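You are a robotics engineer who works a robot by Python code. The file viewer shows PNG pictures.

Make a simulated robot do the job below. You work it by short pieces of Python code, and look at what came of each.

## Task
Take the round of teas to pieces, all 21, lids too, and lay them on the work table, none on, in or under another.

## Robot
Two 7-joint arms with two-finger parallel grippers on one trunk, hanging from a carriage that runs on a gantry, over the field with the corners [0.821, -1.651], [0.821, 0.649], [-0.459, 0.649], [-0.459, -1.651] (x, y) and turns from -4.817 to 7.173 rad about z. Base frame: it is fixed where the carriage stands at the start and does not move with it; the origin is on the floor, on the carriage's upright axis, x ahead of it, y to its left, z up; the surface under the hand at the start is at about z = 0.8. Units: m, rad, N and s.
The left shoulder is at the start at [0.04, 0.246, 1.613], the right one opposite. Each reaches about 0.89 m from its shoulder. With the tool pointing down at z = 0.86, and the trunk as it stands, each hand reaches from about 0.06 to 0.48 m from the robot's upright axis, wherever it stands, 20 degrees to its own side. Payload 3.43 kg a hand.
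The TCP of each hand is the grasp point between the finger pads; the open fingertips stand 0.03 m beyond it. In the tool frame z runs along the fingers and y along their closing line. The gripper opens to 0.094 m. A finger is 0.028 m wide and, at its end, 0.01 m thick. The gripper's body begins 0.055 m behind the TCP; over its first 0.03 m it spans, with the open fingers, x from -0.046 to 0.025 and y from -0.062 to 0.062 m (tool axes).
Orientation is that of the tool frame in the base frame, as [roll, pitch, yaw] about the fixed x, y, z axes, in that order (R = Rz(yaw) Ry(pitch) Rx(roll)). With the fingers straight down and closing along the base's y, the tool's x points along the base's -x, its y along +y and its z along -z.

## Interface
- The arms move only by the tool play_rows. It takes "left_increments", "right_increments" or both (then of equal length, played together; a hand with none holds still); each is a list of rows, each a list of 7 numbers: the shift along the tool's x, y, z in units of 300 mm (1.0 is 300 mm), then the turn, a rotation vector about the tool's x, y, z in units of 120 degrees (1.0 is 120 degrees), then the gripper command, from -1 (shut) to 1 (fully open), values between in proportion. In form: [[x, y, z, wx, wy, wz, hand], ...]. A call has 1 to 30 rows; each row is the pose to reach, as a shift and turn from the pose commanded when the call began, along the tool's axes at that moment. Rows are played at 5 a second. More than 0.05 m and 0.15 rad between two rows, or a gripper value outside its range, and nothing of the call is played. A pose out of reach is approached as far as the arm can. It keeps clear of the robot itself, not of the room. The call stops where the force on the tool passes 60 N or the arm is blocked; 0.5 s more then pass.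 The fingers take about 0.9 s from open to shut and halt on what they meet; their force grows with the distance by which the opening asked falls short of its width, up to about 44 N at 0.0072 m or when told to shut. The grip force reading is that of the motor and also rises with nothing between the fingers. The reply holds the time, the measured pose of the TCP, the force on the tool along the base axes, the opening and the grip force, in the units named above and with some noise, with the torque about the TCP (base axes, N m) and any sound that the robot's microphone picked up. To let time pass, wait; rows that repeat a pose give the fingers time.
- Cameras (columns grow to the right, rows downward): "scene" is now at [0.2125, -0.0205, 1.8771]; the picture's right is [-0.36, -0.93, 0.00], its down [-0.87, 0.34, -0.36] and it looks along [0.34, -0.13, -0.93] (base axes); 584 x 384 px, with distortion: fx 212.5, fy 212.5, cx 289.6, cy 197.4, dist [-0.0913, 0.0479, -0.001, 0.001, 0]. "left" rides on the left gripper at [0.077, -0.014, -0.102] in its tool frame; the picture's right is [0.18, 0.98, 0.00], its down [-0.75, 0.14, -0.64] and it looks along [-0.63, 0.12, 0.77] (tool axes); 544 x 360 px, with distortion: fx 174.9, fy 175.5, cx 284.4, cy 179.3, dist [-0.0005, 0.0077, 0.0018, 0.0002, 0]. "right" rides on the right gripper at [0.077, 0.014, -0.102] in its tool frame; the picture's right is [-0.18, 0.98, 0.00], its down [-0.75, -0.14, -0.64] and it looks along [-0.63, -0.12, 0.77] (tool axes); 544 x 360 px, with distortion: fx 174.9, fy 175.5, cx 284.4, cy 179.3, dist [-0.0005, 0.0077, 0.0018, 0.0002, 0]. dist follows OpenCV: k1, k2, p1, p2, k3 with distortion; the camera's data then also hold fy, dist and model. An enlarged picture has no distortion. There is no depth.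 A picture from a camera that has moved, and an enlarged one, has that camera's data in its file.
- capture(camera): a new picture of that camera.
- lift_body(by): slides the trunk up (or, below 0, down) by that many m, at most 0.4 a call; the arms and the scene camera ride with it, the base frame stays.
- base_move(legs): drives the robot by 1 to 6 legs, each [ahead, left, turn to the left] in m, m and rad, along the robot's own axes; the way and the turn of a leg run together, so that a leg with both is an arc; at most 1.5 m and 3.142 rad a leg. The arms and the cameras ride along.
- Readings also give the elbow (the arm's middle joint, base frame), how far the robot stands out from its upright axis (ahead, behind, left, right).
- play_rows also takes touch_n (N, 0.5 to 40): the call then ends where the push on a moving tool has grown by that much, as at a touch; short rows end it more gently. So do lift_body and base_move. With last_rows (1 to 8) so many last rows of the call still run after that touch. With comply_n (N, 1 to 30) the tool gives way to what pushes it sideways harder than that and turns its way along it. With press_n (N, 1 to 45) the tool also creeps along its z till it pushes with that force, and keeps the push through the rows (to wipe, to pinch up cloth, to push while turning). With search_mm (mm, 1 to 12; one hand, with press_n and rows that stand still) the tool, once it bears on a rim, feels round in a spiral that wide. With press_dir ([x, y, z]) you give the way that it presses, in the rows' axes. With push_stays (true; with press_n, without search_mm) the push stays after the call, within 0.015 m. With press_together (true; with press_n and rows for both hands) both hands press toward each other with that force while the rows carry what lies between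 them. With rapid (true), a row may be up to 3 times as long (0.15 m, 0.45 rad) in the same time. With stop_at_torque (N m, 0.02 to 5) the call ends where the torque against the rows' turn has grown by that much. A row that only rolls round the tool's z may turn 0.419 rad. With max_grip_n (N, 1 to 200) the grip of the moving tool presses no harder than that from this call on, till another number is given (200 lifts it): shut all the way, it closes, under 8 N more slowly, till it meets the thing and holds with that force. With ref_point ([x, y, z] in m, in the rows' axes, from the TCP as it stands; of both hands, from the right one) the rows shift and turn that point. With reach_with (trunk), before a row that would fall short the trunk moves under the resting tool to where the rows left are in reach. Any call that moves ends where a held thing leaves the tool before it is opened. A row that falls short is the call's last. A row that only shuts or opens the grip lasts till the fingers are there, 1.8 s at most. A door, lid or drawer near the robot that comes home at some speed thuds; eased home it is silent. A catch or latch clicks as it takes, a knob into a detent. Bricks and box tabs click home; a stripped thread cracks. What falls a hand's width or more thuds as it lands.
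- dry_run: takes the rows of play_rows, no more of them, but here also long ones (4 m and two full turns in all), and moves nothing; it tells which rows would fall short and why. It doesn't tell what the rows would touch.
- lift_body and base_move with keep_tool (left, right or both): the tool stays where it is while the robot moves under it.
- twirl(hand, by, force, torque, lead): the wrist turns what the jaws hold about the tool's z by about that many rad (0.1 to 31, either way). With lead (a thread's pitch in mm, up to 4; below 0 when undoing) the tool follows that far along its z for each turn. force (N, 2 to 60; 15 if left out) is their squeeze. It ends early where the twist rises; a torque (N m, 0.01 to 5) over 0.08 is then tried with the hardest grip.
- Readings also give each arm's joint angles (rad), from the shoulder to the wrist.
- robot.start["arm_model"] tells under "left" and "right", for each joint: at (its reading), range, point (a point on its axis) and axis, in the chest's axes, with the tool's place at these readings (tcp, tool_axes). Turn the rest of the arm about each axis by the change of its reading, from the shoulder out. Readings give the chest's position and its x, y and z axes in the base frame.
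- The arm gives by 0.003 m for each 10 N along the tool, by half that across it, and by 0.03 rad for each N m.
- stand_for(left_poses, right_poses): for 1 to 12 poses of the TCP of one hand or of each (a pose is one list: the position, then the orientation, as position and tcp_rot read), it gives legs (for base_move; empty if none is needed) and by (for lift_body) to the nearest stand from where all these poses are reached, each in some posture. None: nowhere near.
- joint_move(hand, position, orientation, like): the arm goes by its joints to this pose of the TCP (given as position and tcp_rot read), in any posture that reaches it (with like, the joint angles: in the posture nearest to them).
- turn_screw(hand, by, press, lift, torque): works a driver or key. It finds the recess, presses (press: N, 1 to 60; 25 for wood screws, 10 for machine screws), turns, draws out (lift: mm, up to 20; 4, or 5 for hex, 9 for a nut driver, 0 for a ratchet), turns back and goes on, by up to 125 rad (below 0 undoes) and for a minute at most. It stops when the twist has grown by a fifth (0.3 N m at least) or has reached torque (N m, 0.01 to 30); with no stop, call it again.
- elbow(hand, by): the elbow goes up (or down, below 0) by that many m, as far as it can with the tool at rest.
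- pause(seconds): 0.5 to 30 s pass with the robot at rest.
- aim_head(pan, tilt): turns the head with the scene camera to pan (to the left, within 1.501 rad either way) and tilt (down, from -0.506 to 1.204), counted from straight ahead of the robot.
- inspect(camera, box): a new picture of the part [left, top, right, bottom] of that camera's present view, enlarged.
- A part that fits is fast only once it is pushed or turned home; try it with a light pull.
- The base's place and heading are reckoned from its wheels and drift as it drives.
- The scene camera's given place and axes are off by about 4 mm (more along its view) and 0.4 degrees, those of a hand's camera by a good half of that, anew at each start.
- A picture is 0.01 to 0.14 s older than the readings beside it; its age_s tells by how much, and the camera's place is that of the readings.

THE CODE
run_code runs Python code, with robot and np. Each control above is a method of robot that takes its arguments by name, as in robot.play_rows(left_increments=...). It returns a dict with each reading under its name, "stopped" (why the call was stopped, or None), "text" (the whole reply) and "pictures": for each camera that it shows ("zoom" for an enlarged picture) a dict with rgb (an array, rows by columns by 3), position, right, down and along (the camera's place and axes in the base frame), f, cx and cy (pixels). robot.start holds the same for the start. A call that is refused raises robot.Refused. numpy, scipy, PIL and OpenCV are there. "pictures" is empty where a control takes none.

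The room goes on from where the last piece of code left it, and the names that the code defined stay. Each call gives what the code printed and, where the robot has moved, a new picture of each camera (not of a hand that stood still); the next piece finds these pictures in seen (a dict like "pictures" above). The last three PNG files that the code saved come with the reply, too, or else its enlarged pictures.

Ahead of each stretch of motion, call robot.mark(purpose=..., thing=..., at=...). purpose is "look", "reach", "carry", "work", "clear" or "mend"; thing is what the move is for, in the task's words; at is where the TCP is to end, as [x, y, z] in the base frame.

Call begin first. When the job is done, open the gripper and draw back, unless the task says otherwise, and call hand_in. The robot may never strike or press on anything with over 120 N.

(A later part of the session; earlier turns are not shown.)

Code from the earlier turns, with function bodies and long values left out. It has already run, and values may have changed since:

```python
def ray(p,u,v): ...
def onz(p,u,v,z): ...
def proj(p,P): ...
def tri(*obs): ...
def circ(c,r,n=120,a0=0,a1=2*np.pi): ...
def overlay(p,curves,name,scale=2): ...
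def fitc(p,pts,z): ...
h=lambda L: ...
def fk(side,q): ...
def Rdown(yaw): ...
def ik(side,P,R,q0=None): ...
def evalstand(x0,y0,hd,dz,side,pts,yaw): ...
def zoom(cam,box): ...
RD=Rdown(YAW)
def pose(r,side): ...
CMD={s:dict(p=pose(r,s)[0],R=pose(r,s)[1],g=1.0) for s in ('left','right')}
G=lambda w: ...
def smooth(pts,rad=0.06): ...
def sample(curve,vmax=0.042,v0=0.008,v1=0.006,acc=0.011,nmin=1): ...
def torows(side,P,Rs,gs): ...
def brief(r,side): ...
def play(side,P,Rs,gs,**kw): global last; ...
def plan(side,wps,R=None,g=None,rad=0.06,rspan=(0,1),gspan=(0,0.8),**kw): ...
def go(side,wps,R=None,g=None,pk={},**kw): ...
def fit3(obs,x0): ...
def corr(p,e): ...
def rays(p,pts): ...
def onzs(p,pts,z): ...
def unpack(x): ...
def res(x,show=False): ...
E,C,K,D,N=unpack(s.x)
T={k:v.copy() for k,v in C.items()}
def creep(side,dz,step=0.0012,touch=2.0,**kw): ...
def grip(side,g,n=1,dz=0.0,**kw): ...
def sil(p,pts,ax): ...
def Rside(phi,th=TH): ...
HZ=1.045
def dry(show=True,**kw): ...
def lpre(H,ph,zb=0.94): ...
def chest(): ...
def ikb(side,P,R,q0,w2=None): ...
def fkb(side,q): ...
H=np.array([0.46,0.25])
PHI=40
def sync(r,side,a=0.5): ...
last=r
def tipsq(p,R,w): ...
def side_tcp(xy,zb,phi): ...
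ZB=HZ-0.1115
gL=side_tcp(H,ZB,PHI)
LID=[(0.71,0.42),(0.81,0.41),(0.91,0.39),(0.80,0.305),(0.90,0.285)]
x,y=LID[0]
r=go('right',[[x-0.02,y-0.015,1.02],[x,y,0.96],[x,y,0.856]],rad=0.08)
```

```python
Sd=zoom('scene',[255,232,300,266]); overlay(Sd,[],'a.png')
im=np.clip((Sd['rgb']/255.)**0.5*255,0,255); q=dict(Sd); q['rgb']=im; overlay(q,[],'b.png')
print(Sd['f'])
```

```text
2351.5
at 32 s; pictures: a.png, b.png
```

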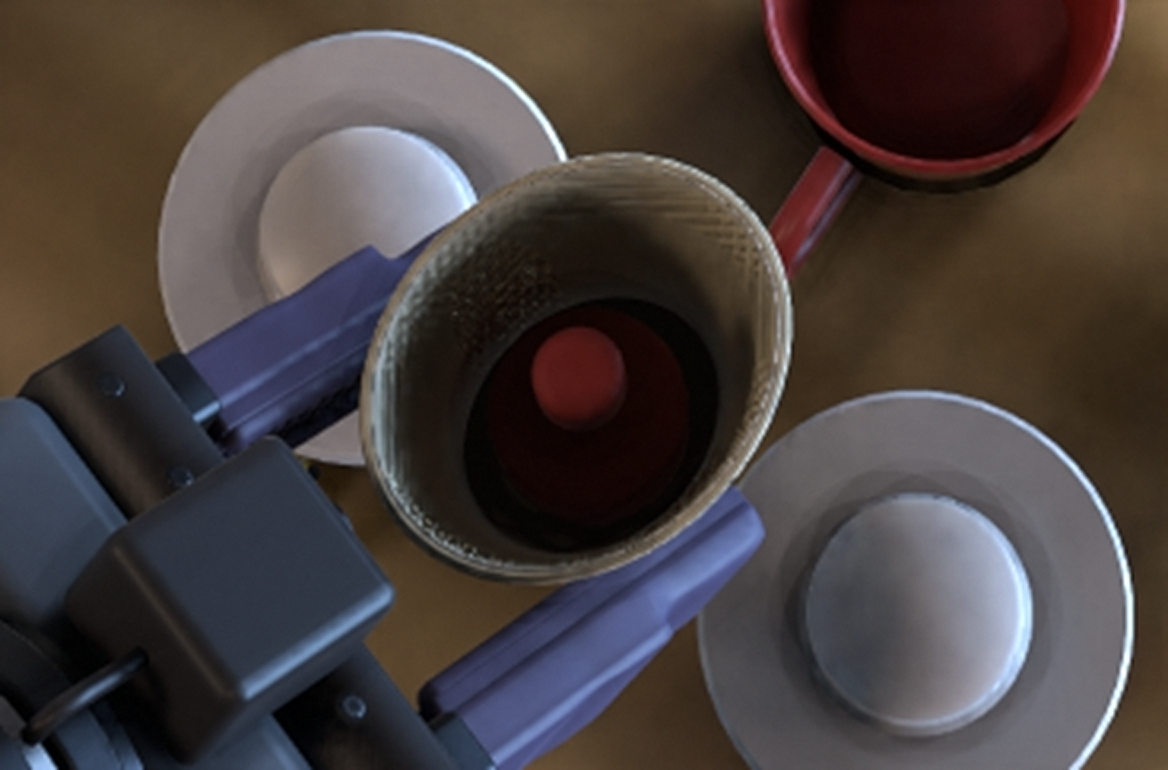

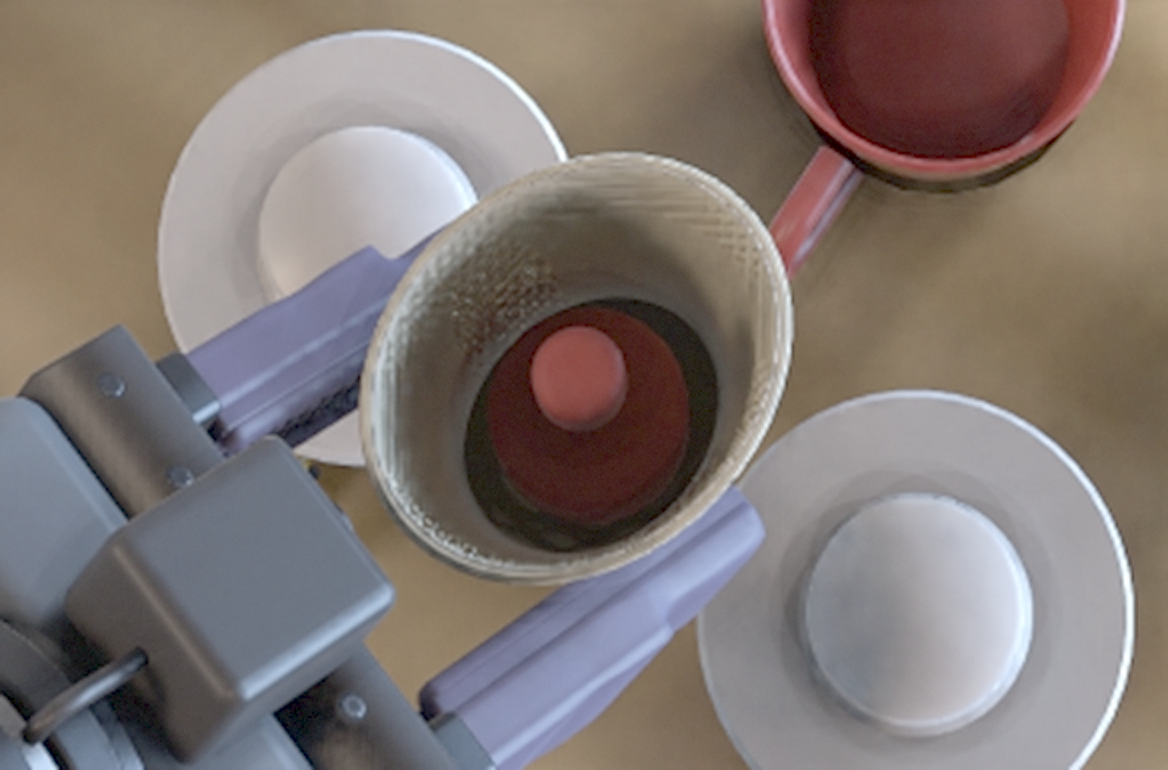

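```python
sync(last,'right',0.7)
r=creep('right',-0.028,step=0.002,touch=2.5)
CUP=[((0.12,0.40),75),((0.225,0.40),70),((0.11,0.29),65),((0.21,0.285),60),((0.12,0.18),50)]
for xy,ph in CUP: dry(left=[(side_tcp(xy,0.92,ph),Rside(ph)),(side_tcp(xy,0.8,ph),Rside(ph))])
```

```text
right t 35.1 p [0.7093, 0.4219, 0.8387] rot [-3.138, 0.003, -2.107] F [0.4, 0.1, -0.4] w 0.0372 gf 26.3 STOP stopped in row 11 (right hand): the force on the tool changed by as much as was asked; the commanded pose now lies on the row's line, as far along as the tool got
   > right joints allow a turn about the tool's z of: [1.047, -6.109]
   > stopped in row 11 (right hand): the force on the tool changed by as much as was asked; the commanded pose now lies on the row's line, as far along as the tool got
every row is in reach
every row is in reach
every row is in reach
every row is in reach
every row is in reach
at 35 s; pictures: scene, right
```

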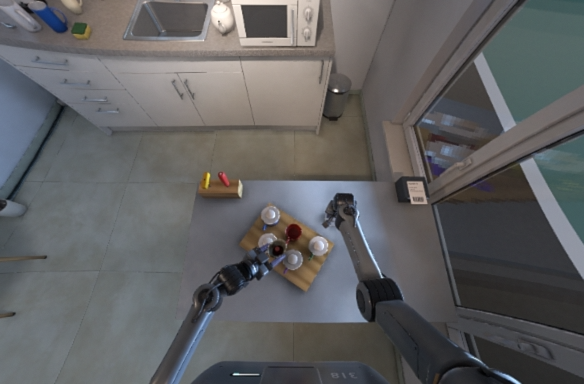

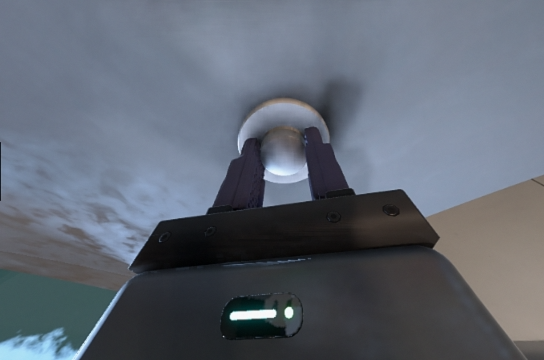

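```python
robot.mark(purpose='clear',thing='lid of the red tea',at=[*LID[0],0.84])
r=grip('right',G(0.056))
xy,ph=CUP[0]
sync(last,'left',0.7)
tgt=side_tcp(xy,0.80,ph)
robot.mark(purpose='carry',thing='cup of the red tea',at=list(map(float,tgt)))
c=CMD['left']['p']
r=go('left',[[0.33,0.27,c[2]+0.012],side_tcp(xy,0.90,ph),side_tcp(xy,0.812,ph)],R=Rside(ph),rad=0.08,rspan=(0,0.75),vmax=0.038)
Lc=zoom('left',[185,45,405,230])
```

```text
right t 35.8 p [0.7093, 0.4219, 0.8387] rot [-3.138, 0.003, -2.107] F [0.2, 0.0, -0.1] w 0.0561 gf 0.0  
   > right joints allow a turn about the tool's z of: [1.047, -6.109]
left t 39.2 p [0.1152, 0.3833, 0.8587] rot [3.137, 0.905, -1.833] F [0.1, 0.8, -0.9] w 0.0509 gf 7.3  
   > left joints allow a turn about the tool's z of: [4.887, -6.283]
at 39 s; pictures: scene, right, left, 099_zoom.png
```

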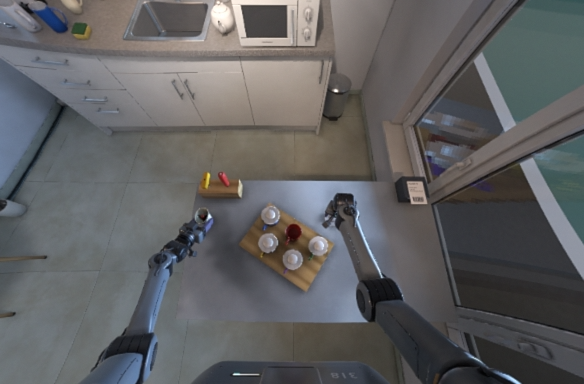

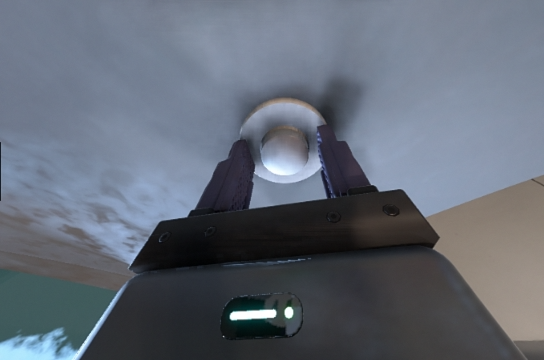

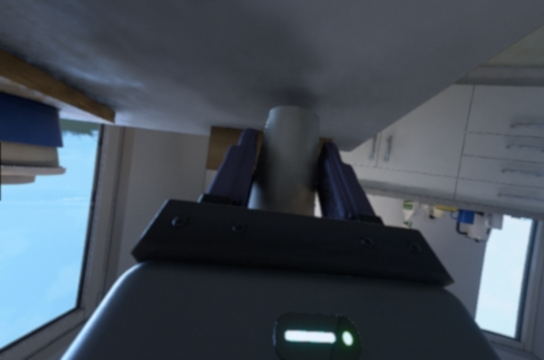

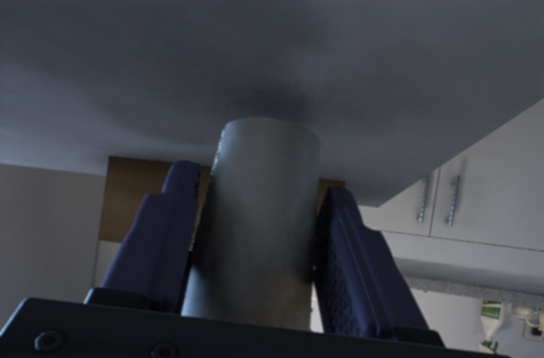

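```python
sync(last,'left',0.7)
r=creep('left',-0.018,step=0.0015,touch=2.0)
zt=r['left_position'][2]; print(zt, tgt)
Lc=zoom('left',[215,75,375,180])
if r['stopped']:
    robot.mark(purpose='clear',thing='cup of the red tea',at=r['left_position'])
    r=grip('left',G(0.086))
    Lc=zoom('left',[185,45,405,230]); Sc=zoom('scene',[178,197,228,237])
```

```text
left t 42.0 p [0.115, 0.3808, 0.8455] rot [3.138, 0.904, -1.831] F [0.2, 0.2, 0.2] w 0.0509 gf 7.0 STOP stopped in row 11 (left hand): the force on the tool changed by as much as was asked; the commanded pose now lies on the row's line, as far along as the tool got
   > left joints allow a turn about the tool's z of: [4.887, -6.109]
   > stopped in row 11 (left hand): the force on the tool changed by as much as was asked; the commanded pose now lies on the row's line, as far along as the tool got
0.8455 [0.1153 0.3825 0.8457]
left t 42.8 p [0.1149, 0.3808, 0.8455] rot [3.138, 0.904, -1.831] F [0.0, -0.7, 1.0] w 0.0857 gf 0.1  
   > left joints allow a turn about the tool's z of: [4.887, -6.109]
at 43 s; pictures: scene, left, 102_zoom.png, 104_zoom.png, 105_zoom.png
```

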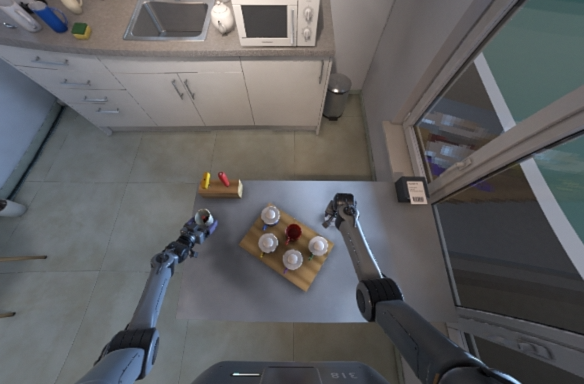

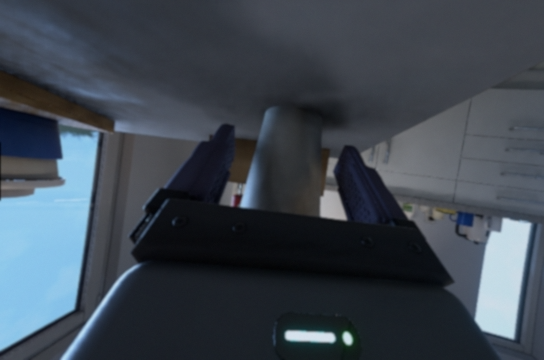

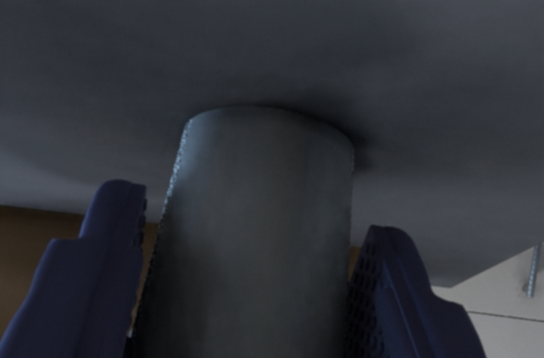

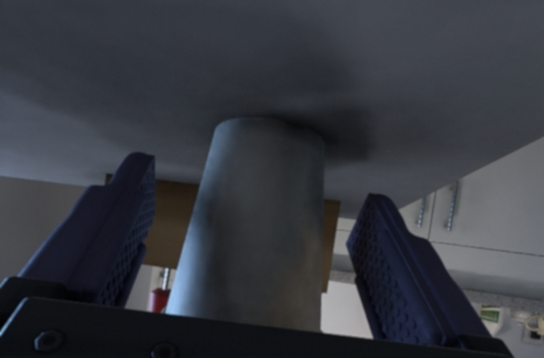

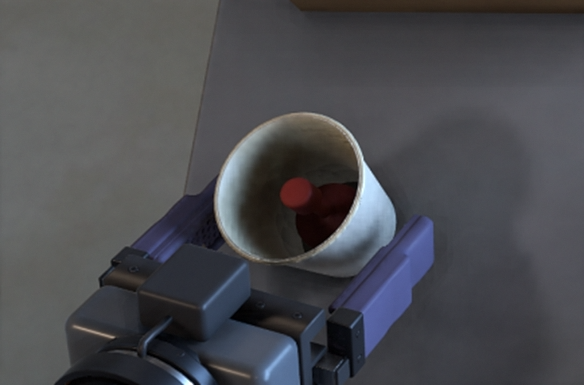

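```python
def both(pl,pr,dl=0,dr=0,**kw):
    global last
    pls={'left':pl,'right':pr}; dd={'left':dl,'right':dr}
    n=max(len(pls[s][0])+dd[s] for s in pls); a={}
    for s in pls:
        c=CMD[s]; P,Rs,gs=pls[s]; k=n-len(P)-dd[s]
        a[s+'_increments']=torows(s,[c['p']]*dd[s]+P+[P[-1]]*k,[c['R']]*dd[s]+Rs+[Rs[-1]]*k,[c['g']]*dd[s]+gs+[gs[-1]]*k)
    d=robot.dry_run(**a)
    if 'every row is in reach' not in d['text']:
        print(d['text']); raise RuntimeError('dry run')
    r=robot.play_rows(**a,**kw); last=r
    for s in pls:
        P,Rs,gs=pls[s]; p,R=pose(r,s)
        if r['stopped'] or np.linalg.norm(p-P[-1])>0.004: CMD[s].update(p=p,R=R,g=gs[-1]); print('RESYNC',s,p-P[-1])
        else: CMD[s].update(p=(np.array(P[-1])+p)/2,R=Rs[-1],g=gs[-1])
        brief(r,s)
    return r
_brief=brief
def brief(r,side):
    print(side,'t',r['time'],'p',r[side+'_position'],'rot',r[side+'_tcp_rot'],'F',r[side+'_ft_force'],'w',r[side+'_gripper_width'],'gf',r[side+'_grip_force'],'STOP '+r['stopped'][:110] if r['stopped'] else '')
    for l in r['text'].split('\n'):
        if not l.startswith(('time','left_','right_','trunk travel','robot x','stands out','chest','head pan','at ','left joints','right joints','stopped')): print('   >',l)
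ZK=0.9295
def reach_knob(tea,waitp,waitphi,dr=0):
    cL,cR=CMD['left'],CMD['right']
    b=cL['p']-0.09*cL['R'][:,2]
    pl=plan('left',[b,waitp],R=Rside(waitphi),rad=0.04,rspan=(0.3,1))
    t=T[tea]
    pr=plan('right',[[cR['p'][0],cR['p'][1],0.985],[t[0],t[1],0.985],[t[0],t[1],ZK]],R=RD,rad=[0.05,0.035],v1=0.005)
    robot.mark(purpose='reach',thing=f'lid of the {tea} tea',at=[*map(float,t),ZK])
    return both(pl,pr,dr=dr)
def check_knob(tea):
    Z=zoom('right',[205,80,365,200]); overlay(corr(Z,E['right']),[circ([*T[tea],.899],.0388),circ([*T[tea],.9117],.0189,60)],'a.png',scale=1)
gL=side_tcp(H,ZB,PHI); uH=np.array([np.cos(np.radians(PHI)),np.sin(np.radians(PHI)),0])
preL=gL-0.085*uH+[0,0,0.005]
r=reach_knob('green',preL,PHI); check_knob('green')
```

```text
left t 45.9 p [0.3832, 0.185, 0.9834] rot [-3.135, 0.904, -2.436] F [0.9, -0.1, -0.3] w 0.0857 gf 0.2 
right t 45.9 p [0.6252, 0.2778, 0.9293] rot [-3.138, 0.003, -2.107] F [0.6, -0.4, 0.2] w 0.0561 gf 0.1
at 46 s; pictures: scene, right, left, a.png
```

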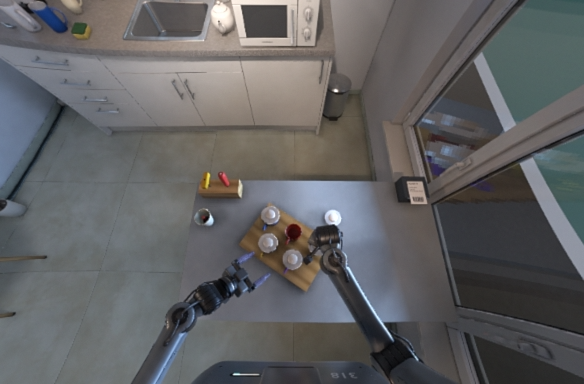

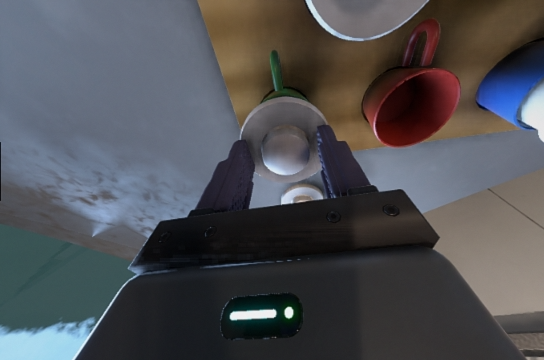

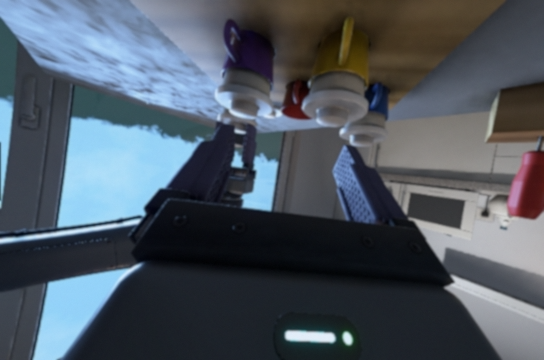

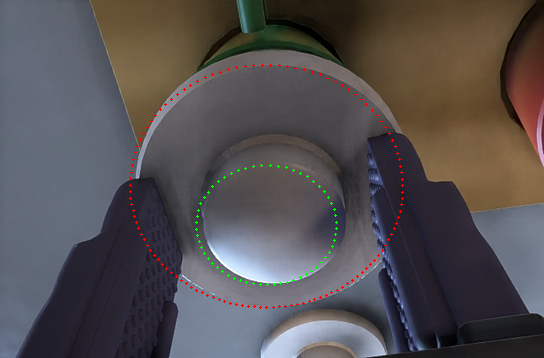

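```python
def lift_meet(tea,extra=2):
    r=grip('right',-1,max_grip_n=25)
    assert 0.034<r['right_gripper_width']<0.040 and r['right_grip_force']>8, 'knob grip'
    c=CMD['right']['p']
    pr=plan('right',[[c[0],c[1],HZ],[*H,HZ]],rad=0.04,v0=0.006)
    wp=[gL] if np.linalg.norm(CMD['left']['p']-preL)<0.01 else [preL,gL]
    pl=plan('left',wp,R=Rside(PHI),g=G(0.086),rad=0.04,rspan=(0,0.6))
    # the last 6 cm of the left hand's way come after the cup has arrived
    k=next(i for i,p in enumerate(pl[0]) if np.linalg.norm(p-gL)<0.06)
    dl=max(0,len(pr[0])-k-1)
    robot.mark(purpose='carry',thing=f'lid and cup of the {tea} tea',at=[*map(float,H),HZ])
    return both(pl,pr,dl=dl)
r=lift_meet('green')
Lc=zoom('left',[185,65,405,230])
```

```text
right t 47.1 p [0.6252, 0.2779, 0.9293] rot [-3.138, 0.003, -2.107] F [-0.7, 0.6, 0.1] w 0.037 gf 25.4 
left t 50.3 p [0.4473, 0.2393, 0.9789] rot [-3.134, 0.906, -2.43] F [-0.1, -0.2, 0.1] w 0.0857 gf 0.1 
right t 50.3 p [0.4598, 0.2488, 1.0431] rot [-3.138, 0.003, -2.107] F [0.8, -0.6, -0.1] w 0.037 gf 25.5
at 50 s; pictures: scene, right, left, 114_zoom.png
```

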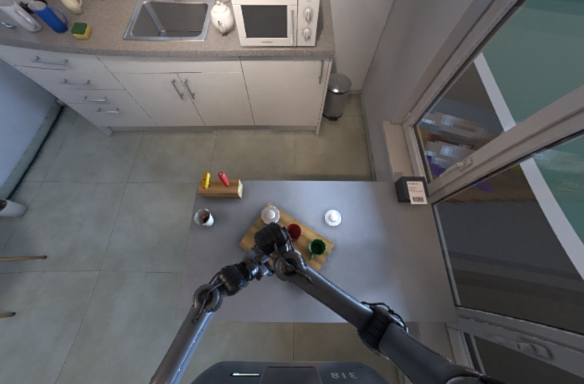

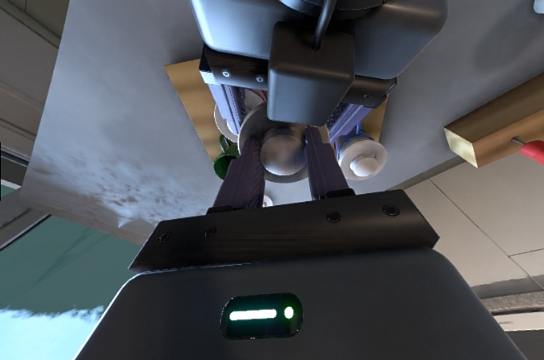

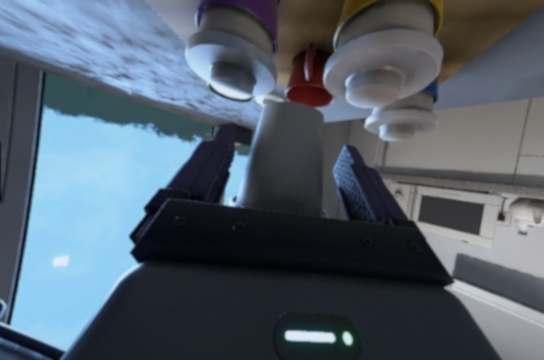

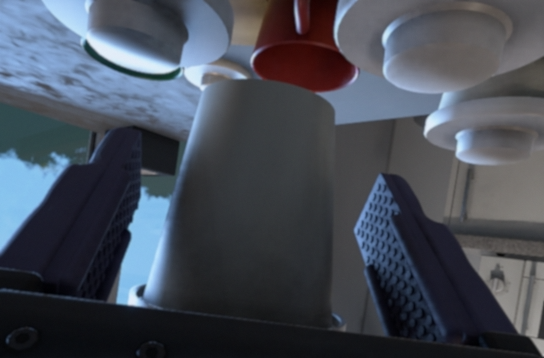

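```python
def pop(tea):
    robot.mark(purpose='work',thing=f'lid of the {tea} tea',at=[*map(float,H),HZ+0.02])
    r=grip('left',G(0.052),max_grip_n=14)
    if r['left_gripper_width']>0.058: r=grip('left',G(0.052))
    assert r['left_gripper_width']<0.058
    r=creep('right',0.021,step=0.003,touch=14)
    brief(r,'left')
    return r
r=pop('green')
Lc=zoom('left',[185,65,405,230])
```

```text
left t 52.6 p [0.4471, 0.2393, 0.9787] rot [-3.137, 0.904, -2.435] F [1.3, -0.3, 0.5] w 0.061 gf 6.2 
left t 53.3 p [0.4472, 0.2395, 0.9789] rot [-3.136, 0.903, -2.436] F [2.3, -1.1, 0.0] w 0.0574 gf 9.8 
right t 55.0 p [0.4611, 0.248, 1.065] rot [-3.14, 0.001, -2.105] F [-0.9, 0.7, -0.1] w 0.037 gf 25.7 
   > heard: pop
left t 55.0 p [0.4461, 0.2393, 0.9802] rot [-3.141, 0.906, -2.444] F [0.5, 0.0, 0.4] w 0.0537 gf 9.2 
   > heard: pop
at 55 s; pictures: scene, right, left, 119_zoom.png
```

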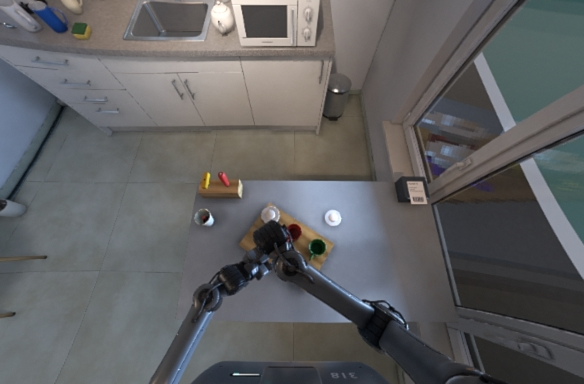

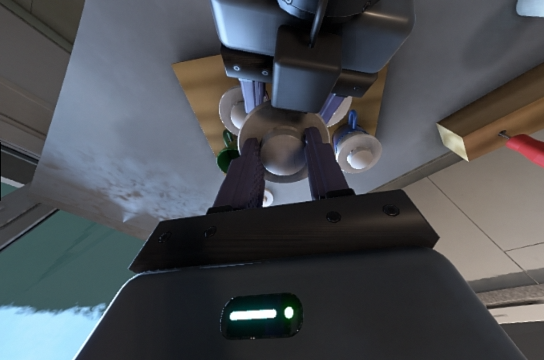

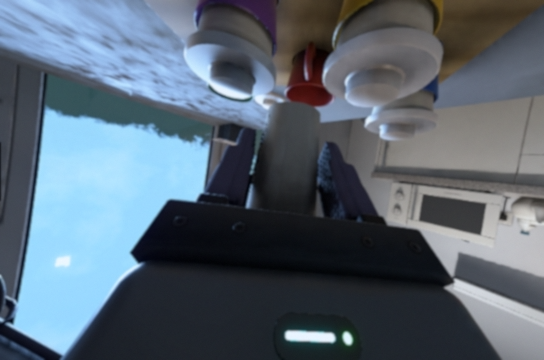

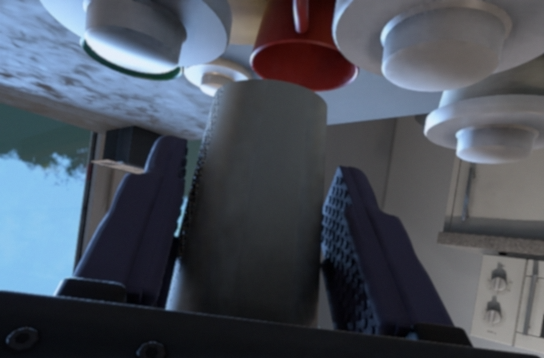

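```python
def set_both(tea,i):
    x,y=LID[i]; xy,ph=CUP[i]
    cL,cR=CMD['left']['p'],CMD['right']['p']
    d=np.array([x,y])-cR[:2]; d/=np.linalg.norm(d)
    pr=plan('right',[[cR[0]+0.06*uH[0],cR[1]+0.06*uH[1],cR[2]],[x,y,0.97],[x,y,0.8398]],rad=[0.04,0.09],v1=0.004)
    e=side_tcp(xy,0.806,ph); top=side_tcp(xy,0.925,ph)
    mid=cL+(top-cL)*0.4; mid[2]=cL[2]+0.012
    pl=plan('left',[mid,top,e],R=Rside(ph),rad=[0.06,0.06],rspan=(0,0.7),vmax=0.038,v1=0.005)
    robot.mark(purpose='carry',thing=f'lid and cup of the {tea} tea',at=[x,y,0.84])
    r=both(pl,pr,dl=1)
    assert r['stopped'] is None
    robot.mark(purpose='carry',thing=f'cup of the {tea} tea',at=list(map(float,side_tcp(xy,0.80,ph))))
    r=creep('left',-0.0105,step=0.0015,touch=2.0)
    assert r['stopped'] and 'force' in r['stopped']
    robot.mark(purpose='clear',thing=f'lid and cup of the {tea} tea',at=[x,y,0.84])
    L,R_=CMD['left'],CMD['right']
    return both(([L['p']],[L['R']],[G(0.084)]),([R_['p']],[R_['R']],[G(0.056)]))
r=set_both('green',1)
Sc=zoom('scene',[178,187,268,257])
```

```text
left t 58.6 p [0.2179, 0.3819, 0.8516] rot [-3.138, 0.906, -1.912] F [-0.4, 0.7, 0.0] w 0.0537 gf 8.9 
right t 58.6 p [0.8097, 0.4111, 0.841] rot [-3.14, 0.001, -2.105] F [0.5, 0.9, 0.0] w 0.037 gf 25.3 
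left t 60.0 p [0.2172, 0.381, 0.8473] rot [-3.138, 0.906, -1.912] F [-0.1, 0.3, 0.2] w 0.0537 gf 8.5 STOP stopped in row 5 (left hand): the force on the tool changed by as much as was asked; the commanded pose now li
left t 60.9 p [0.2172, 0.3809, 0.8472] rot [-3.138, 0.906, -1.912] F [0.0, -1.1, 0.5] w 0.0837 gf 0.1 
right t 60.9 p [0.8096, 0.411, 0.8412] rot [-3.14, 0.001, -2.105] F [0.4, 0.0, 0.3] w 0.0561 gf 0.1
at 61 s; pictures: scene, right, left, 126_zoom.png
```

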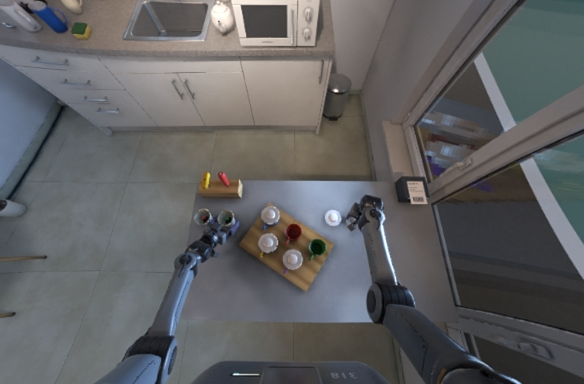

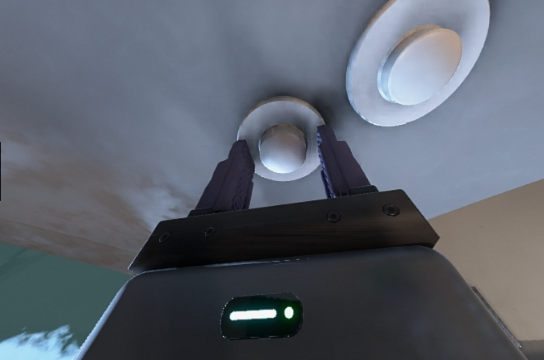

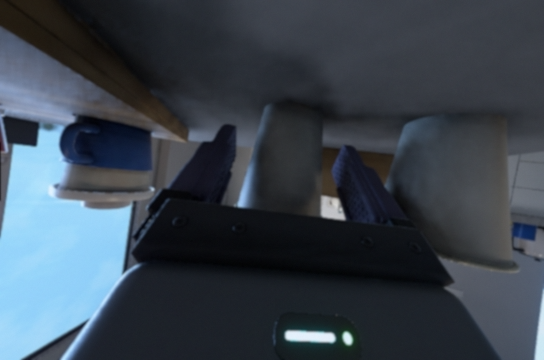

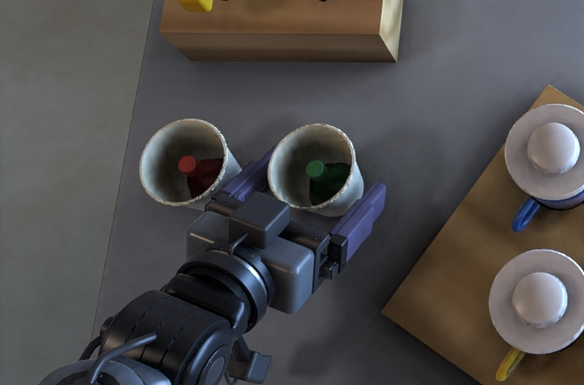

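```python
import inspect as _i
W=preL-0.065*uH
LZ=0.8388
def set_both(tea,i):
    x,y=LID[i]; xy,ph=CUP[i]
    cL,cR=CMD['left']['p'],CMD['right']['p']
    pr=plan('right',[[cR[0]+0.06*uH[0],cR[1]+0.06*uH[1],cR[2]],[x,y,0.97],[x,y,LZ]],rad=[0.04,0.09],v1=0.004)
    e=side_tcp(xy,0.806,ph); top=side_tcp(xy,0.925,ph)
    mid=cL+(top-cL)*0.4; mid[2]=cL[2]+0.012
    pl=plan('left',[mid,top,e],R=Rside(ph),rad=[0.06,0.06],rspan=(0,0.7),vmax=0.038,v1=0.005)
    robot.mark(purpose='carry',thing=f'lid and cup of the {tea} tea',at=[x,y,0.84])
    r=both(pl,pr,dl=1)
    assert r['stopped'] is None
    robot.mark(purpose='carry',thing=f'cup of the {tea} tea',at=list(map(float,side_tcp(xy,0.80,ph))))
    r=creep('left',-0.0105,step=0.0015,touch=2.0)
    assert r['stopped'] and 'force' in r['stopped']
    robot.mark(purpose='clear',thing=f'lid and cup of the {tea} tea',at=[x,y,0.84])
    L,R_=CMD['left'],CMD['right']
    return both(([L['p']],[L['R']],[G(0.084)]),([R_['p']],[R_['R']],[G(0.056)]))
r=reach_knob('purple',W,PHI); check_knob('purple')
```

```text
left t 64.3 p [0.331, 0.1433, 0.985] rot [-3.134, 0.907, -2.437] F [-0.1, 0.3, 0.3] w 0.0837 gf 0.1 
right t 64.3 p [0.5183, 0.2218, 0.9304] rot [-3.14, 0.001, -2.105] F [-0.5, 0.1, 0.9] w 0.0561 gf 0.0
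at 64 s; pictures: scene, right, left, a.png
```

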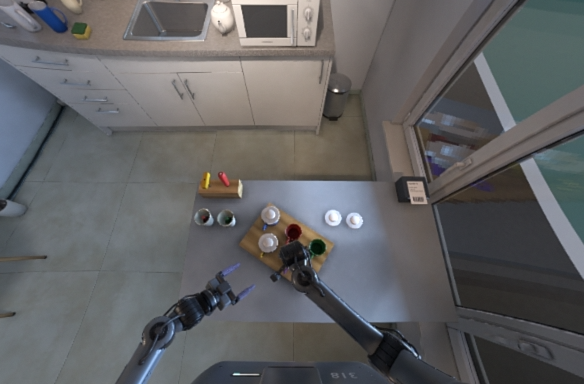

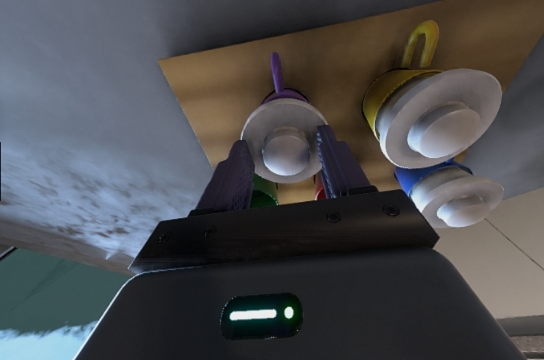

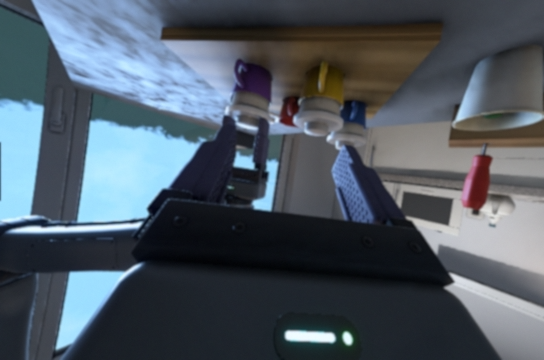

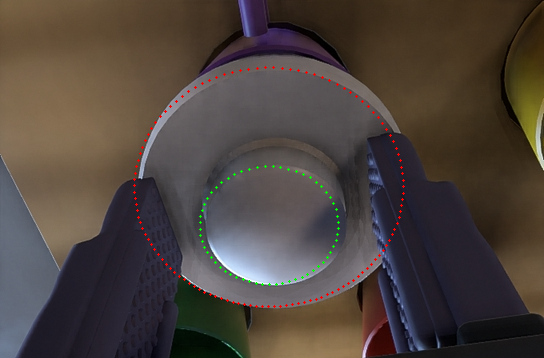

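```python
def lift_meet(tea):
    r=grip('right',-1,max_grip_n=25)
    assert 0.034<r['right_gripper_width']<0.040 and r['right_grip_force']>8, 'knob grip'
    c=CMD['right']['p']; dz=pose(r,'right')[0][2]-0.9285
    pr=plan('right',[[c[0],c[1],HZ+dz],[*H,HZ+dz]],rad=0.04,v0=0.006)
    pl=plan('left',[gL],R=Rside(PHI),g=G(0.073),rspan=(0,0.6),gspan=(0.75,1.0))
    k=next(i for i,p in enumerate(pl[0]) if np.linalg.norm(p-gL)<0.06)
    dl=max(0,len(pr[0])-k-1)
    robot.mark(purpose='carry',thing=f'lid and cup of the {tea} tea',at=[*map(float,H),HZ])
    r=both(pl,pr,dl=dl)
    assert r['stopped'] is None and np.linalg.norm(r['left_ft_force'])<4
    return r
r=lift_meet('purple')
Lc=zoom('left',[185,65,405,230])
r=pop('purple')
Lc=zoom('left',[185,65,405,230])
```

```text
right t 65.8 p [0.5179, 0.2215, 0.93] rot [-3.14, 0.001, -2.105] F [0.0, 0.5, -1.5] w 0.0371 gf 21.9 
left t 68.3 p [0.4479, 0.2407, 0.9784] rot [-3.136, 0.907, -2.437] F [-0.6, 0.1, -0.9] w 0.0753 gf 0.1 
right t 68.3 p [0.4622, 0.2484, 1.0462] rot [-3.14, 0.001, -2.105] F [1.1, 0.4, 0.1] w 0.0371 gf 21.4 
left t 69.8 p [0.4478, 0.2404, 0.9782] rot [-3.135, 0.907, -2.435] F [0.5, -0.7, 0.1] w 0.0606 gf 9.1 
left t 70.5 p [0.4482, 0.2398, 0.9792] rot [-3.134, 0.906, -2.437] F [1.5, -1.1, -0.1] w 0.0568 gf 8.8 
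right t 72.3 p [0.4599, 0.2478, 1.0663] rot [-3.141, 0.003, -2.106] F [0.1, 0.4, -0.6] w 0.0371 gf 21.6 
   > heard: pop
left t 72.3 p [0.4478, 0.2401, 0.9788] rot [-3.14, 0.906, -2.441] F [-0.2, -0.4, -0.6] w 0.0535 gf 8.8 
   > heard: pop
at 72 s; pictures: scene, right, left, 135_zoom.png, 139_zoom.png
```

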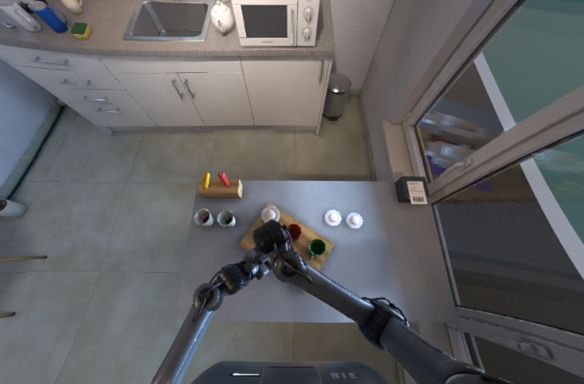

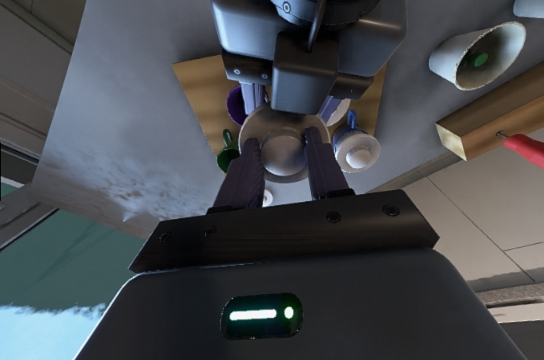

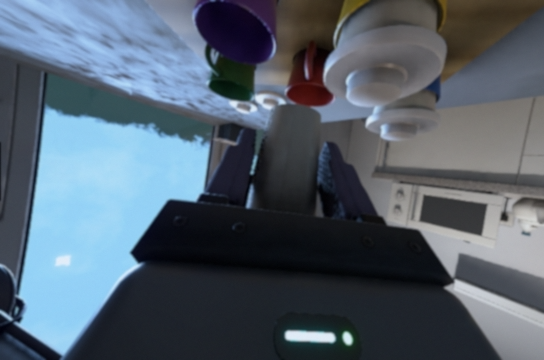

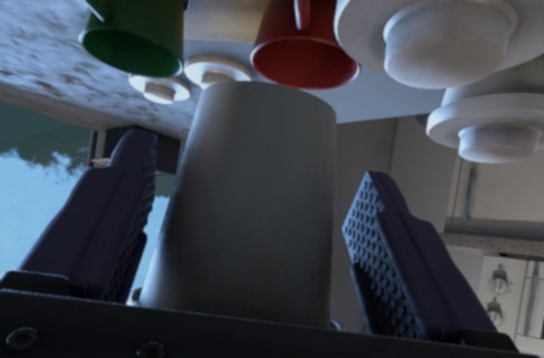

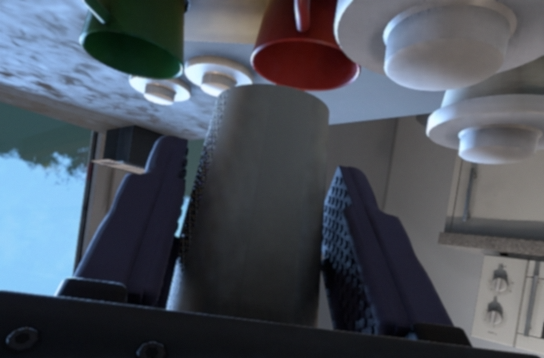

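```python
LZ=0.8395
r=set_both('purple',2)
Sc=zoom('scene',[168,197,268,277])
r=reach_knob('yellow',W,PHI); check_knob('yellow')
```

```text
left t 76.4 p [0.1028, 0.2727, 0.8496] rot [3.142, 0.901, -2.003] F [0.6, -0.4, -0.4] w 0.0535 gf 9.7 
right t 76.4 p [0.91, 0.3933, 0.8409] rot [-3.141, 0.003, -2.106] F [-0.7, 0.3, -0.3] w 0.0371 gf 21.2 
left t 78.0 p [0.1021, 0.2719, 0.8456] rot [3.142, 0.901, -2.003] F [0.4, -1.1, -0.6] w 0.0535 gf 9.0 STOP stopped in row 6 (left hand): the force on the tool changed by as much as was asked; the commanded pose now li
left t 79.0 p [0.1021, 0.2718, 0.8456] rot [3.142, 0.899, -2.003] F [-0.1, 0.8, 0.2] w 0.0842 gf 0.0 
right t 79.0 p [0.9072, 0.3932, 0.8401] rot [-3.141, 0.003, -2.106] F [-0.4, 1.0, 0.4] w 0.0562 gf 0.1 
left t 83.9 p [0.3307, 0.1453, 0.9841] rot [-3.137, 0.905, -2.435] F [0.5, 0.2, -0.5] w 0.0842 gf 0.0 
right t 83.9 p [0.416, 0.2866, 0.9291] rot [-3.14, 0.005, -2.106] F [-0.1, 0.5, -0.3] w 0.0562 gf 0.1
at 84 s; pictures: scene, right, left, a.png
```

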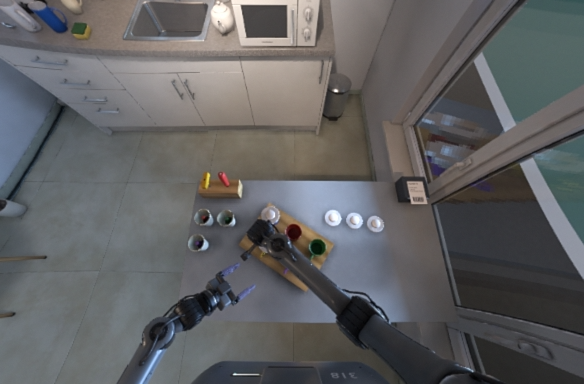

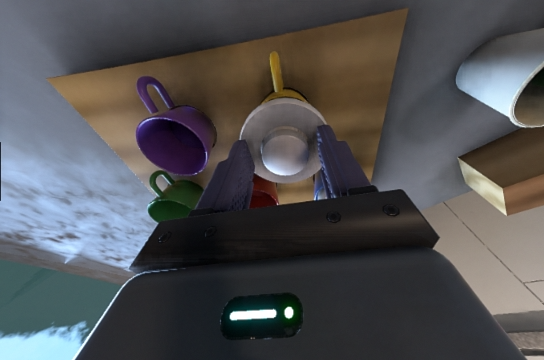

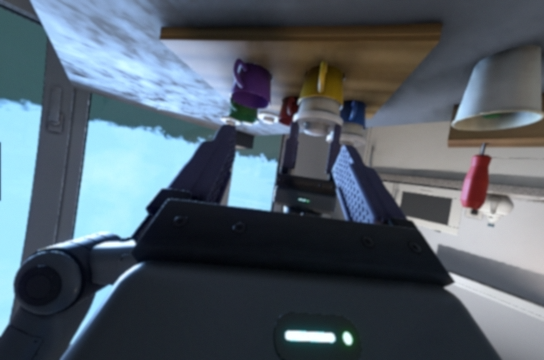

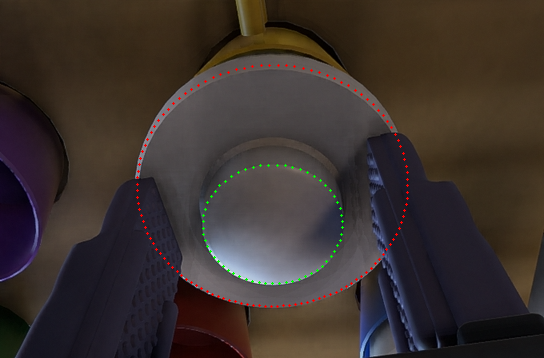

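```python
r=lift_meet('yellow')
Lc=zoom('left',[185,65,405,230])
r=pop('yellow')
Lc=zoom('left',[185,65,405,230])
```

```text
right t 85.9 p [0.4173, 0.286, 0.9295] rot [-3.14, 0.003, -2.106] F [0.3, 0.5, 0.3] w 0.0373 gf 21.4 
left t 88.6 p [0.4457, 0.2401, 0.978] rot [-3.137, 0.906, -2.437] F [-0.2, 0.9, -0.1] w 0.0755 gf 0.1 
right t 88.6 p [0.4592, 0.2486, 1.0479] rot [-3.141, 0.002, -2.106] F [-0.5, -0.2, 0.8] w 0.0373 gf 21.6 
left t 90.1 p [0.4461, 0.2397, 0.9779] rot [-3.134, 0.908, -2.436] F [-0.4, -0.7, 0.5] w 0.059 gf 5.7 
left t 90.8 p [0.4462, 0.2396, 0.9779] rot [-3.135, 0.904, -2.432] F [0.0, 0.3, -0.2] w 0.0554 gf 9.8 
right t 92.5 p [0.4607, 0.2495, 1.0652] rot [-3.14, 0.001, -2.108] F [0.1, 0.0, -0.6] w 0.0373 gf 21.9 
   > heard: pop
left t 92.5 p [0.4462, 0.2385, 0.9786] rot [-3.132, 0.907, -2.43] F [-0.2, -1.0, 0.5] w 0.0528 gf 7.0 
   > heard: pop
at 93 s; pictures: scene, right, left, 154_zoom.png, 158_zoom.png
```

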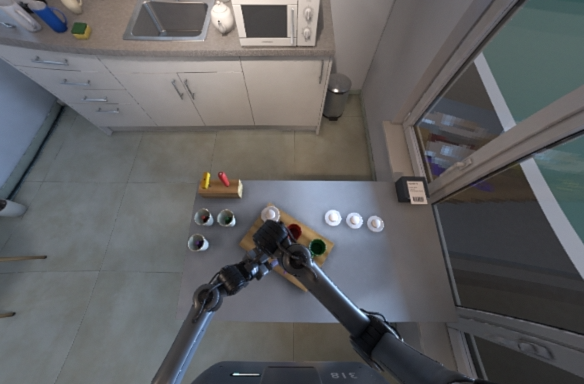

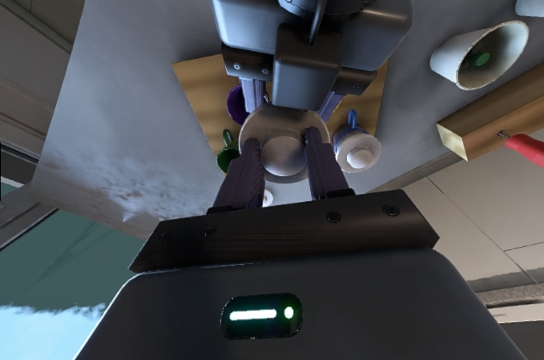

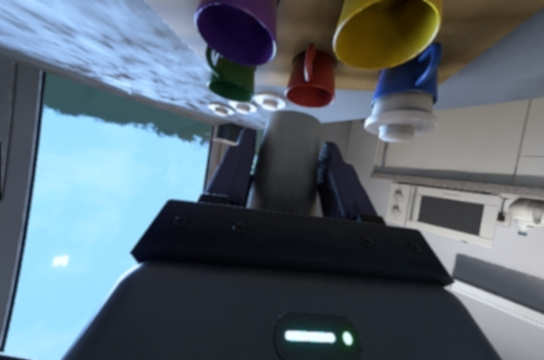

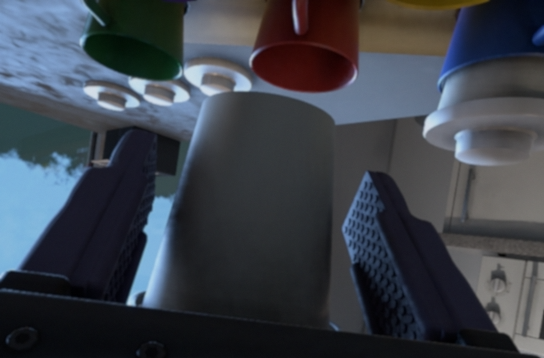

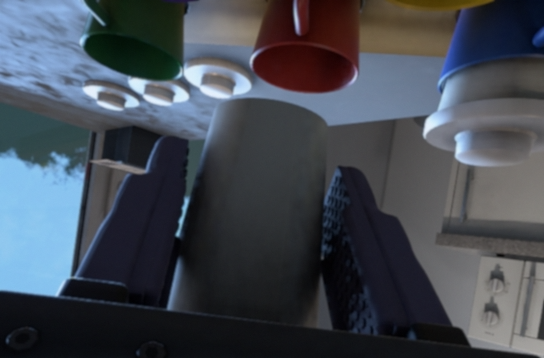

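```python
CUP[3]=((0.22,0.205),62); CUP[4]=((0.325,0.155),62)
def set_both(tea,i,up=0.0):
    x,y=LID[i]; xy,ph=CUP[i]
    cL,cR=CMD['left']['p'],CMD['right']['p']
    pr=plan('right',[[cR[0]+0.06*uH[0],cR[1]+0.06*uH[1],cR[2]],[x,y,0.97],[x,y,LZ]],rad=[0.04,0.09],v1=0.004)
    e=side_tcp(xy,0.806-up,ph); top=side_tcp(xy,0.925,ph)
    pl=plan('left',[top,e],R=Rside(ph),rad=0.07,rspan=(0,0.6),vmax=0.038,v1=0.005)
    robot.mark(purpose='carry',thing=f'lid and cup of the {tea} tea',at=[x,y,0.84])
    r=both(pl,pr,dl=1)
    assert r['stopped'] is None
    robot.mark(purpose='carry',thing=f'cup of the {tea} tea',at=list(map(float,side_tcp(xy,0.80-up,ph))))
    r=creep('left',-0.012,step=0.0015,touch=2.0)
    assert r['stopped'] and 'force' in r['stopped']
    robot.mark(purpose='clear',thing=f'lid and cup of the {tea} tea',at=[x,y,0.84])
    L,R_=CMD['left'],CMD['right']
    return both(([L['p']],[L['R']],[G(0.084)]),([R_['p']],[R_['R']],[G(0.056)]))
LZ=0.8392
r=set_both('yellow',3,up=0.005)
Sc=zoom('scene',[168,197,268,297]); overlay(Sc,[],'b.png',1)
r=reach_knob('blue',preL-0.03*uH,PHI); check_knob('blue')
```

```text
left t 96.1 p [0.2123, 0.1879, 0.8473] rot [-3.138, 0.905, -2.052] F [0.2, -0.3, 0.5] w 0.0528 gf 6.6 
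right t 96.1 p [0.801, 0.3069, 0.8399] rot [-3.14, 0.001, -2.108] F [-0.4, 0.7, -0.1] w 0.0373 gf 21.6 
left t 97.7 p [0.2108, 0.1881, 0.8412] rot [-3.14, 0.904, -2.055] F [-0.4, 0.2, -0.9] w 0.0528 gf 7.0 STOP stopped in row 6 (left hand): the force on the tool changed by as much as was asked; the commanded pose now li
left t 98.7 p [0.2108, 0.1881, 0.8412] rot [-3.14, 0.904, -2.055] F [-0.5, -0.3, 0.5] w 0.084 gf 0.1 
right t 98.7 p [0.8008, 0.3064, 0.8399] rot [3.141, 0.002, -2.107] F [-0.8, 0.1, 0.2] w 0.0562 gf 0.1 
left t 103.2 p [0.36, 0.1646, 0.9839] rot [-3.137, 0.903, -2.437] F [0.3, -0.3, 0.5] w 0.084 gf 0.0 
right t 103.2 p [0.4218, 0.4072, 0.9294] rot [-3.14, 0.002, -2.107] F [0.9, 0.3, -0.1] w 0.0562 gf 0.1
at 103 s; pictures: scene, right, left, b.png, a.png
```

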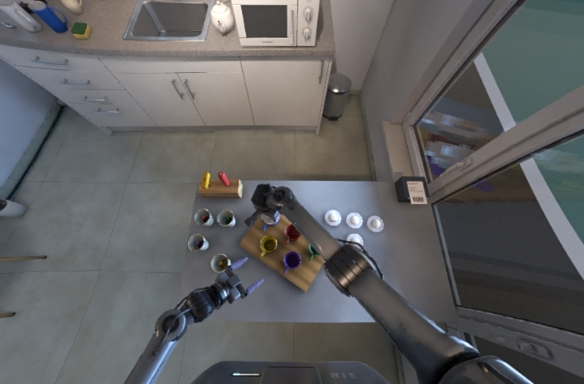

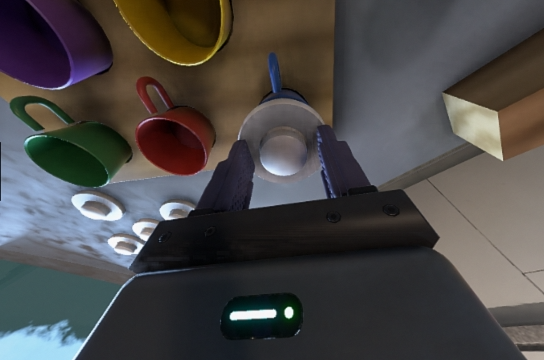

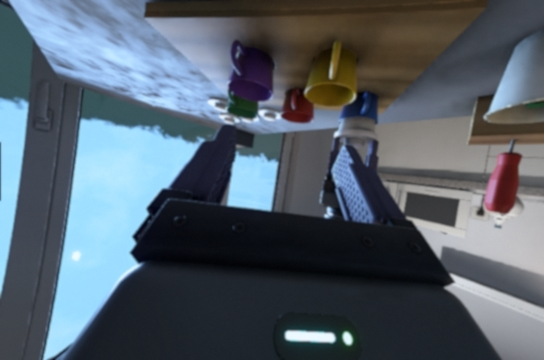

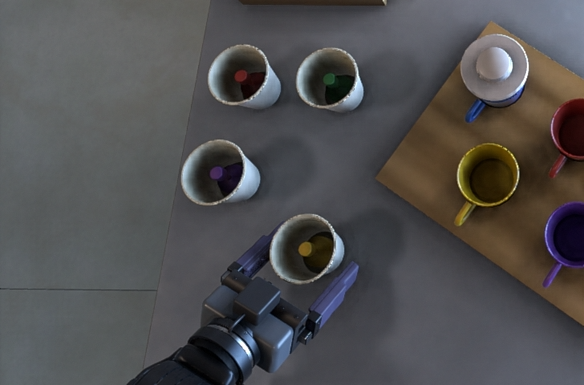

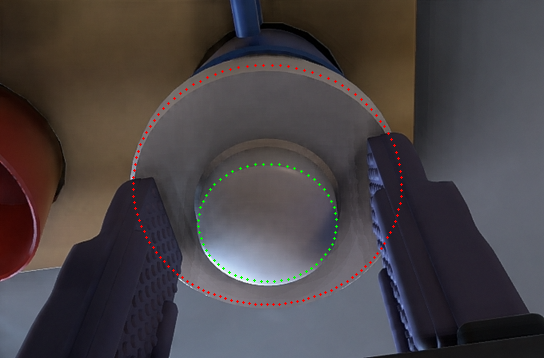

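```python
r=lift_meet('blue')
Lc=zoom('left',[185,65,405,230])
r=pop('blue')
Lc=zoom('left',[185,65,405,230])
```

```text
right t 104.6 p [0.4222, 0.4074, 0.9294] rot [-3.141, 0.001, -2.106] F [0.1, -0.3, 0.2] w 0.0373 gf 21.8 
right hand would fall short: row 5, 6, 7, 8, 9, 10, 11, 12, 13 (row 5: the arm would meet the robot's body; short by 0.016 m and 0.0 rad; another posture of the arm reaches the last pose; with reach_with the robot looks for a place from which the rows are in reach)
Traceback (most recent call last):
  File "code44", line 1, in <module>
    r=lift_meet('blue')
  File "code40", line 10, in lift_meet
    r=both(pl,pr,dl=dl)
  File "code35", line 10, in both
    print(d['text']); raise RuntimeError('dry run')
                      ^^^^^^^^^^^^^^^^^^^^^^^^^^^^^
RuntimeError: dry run
at 105 s; pictures: scene, right
```

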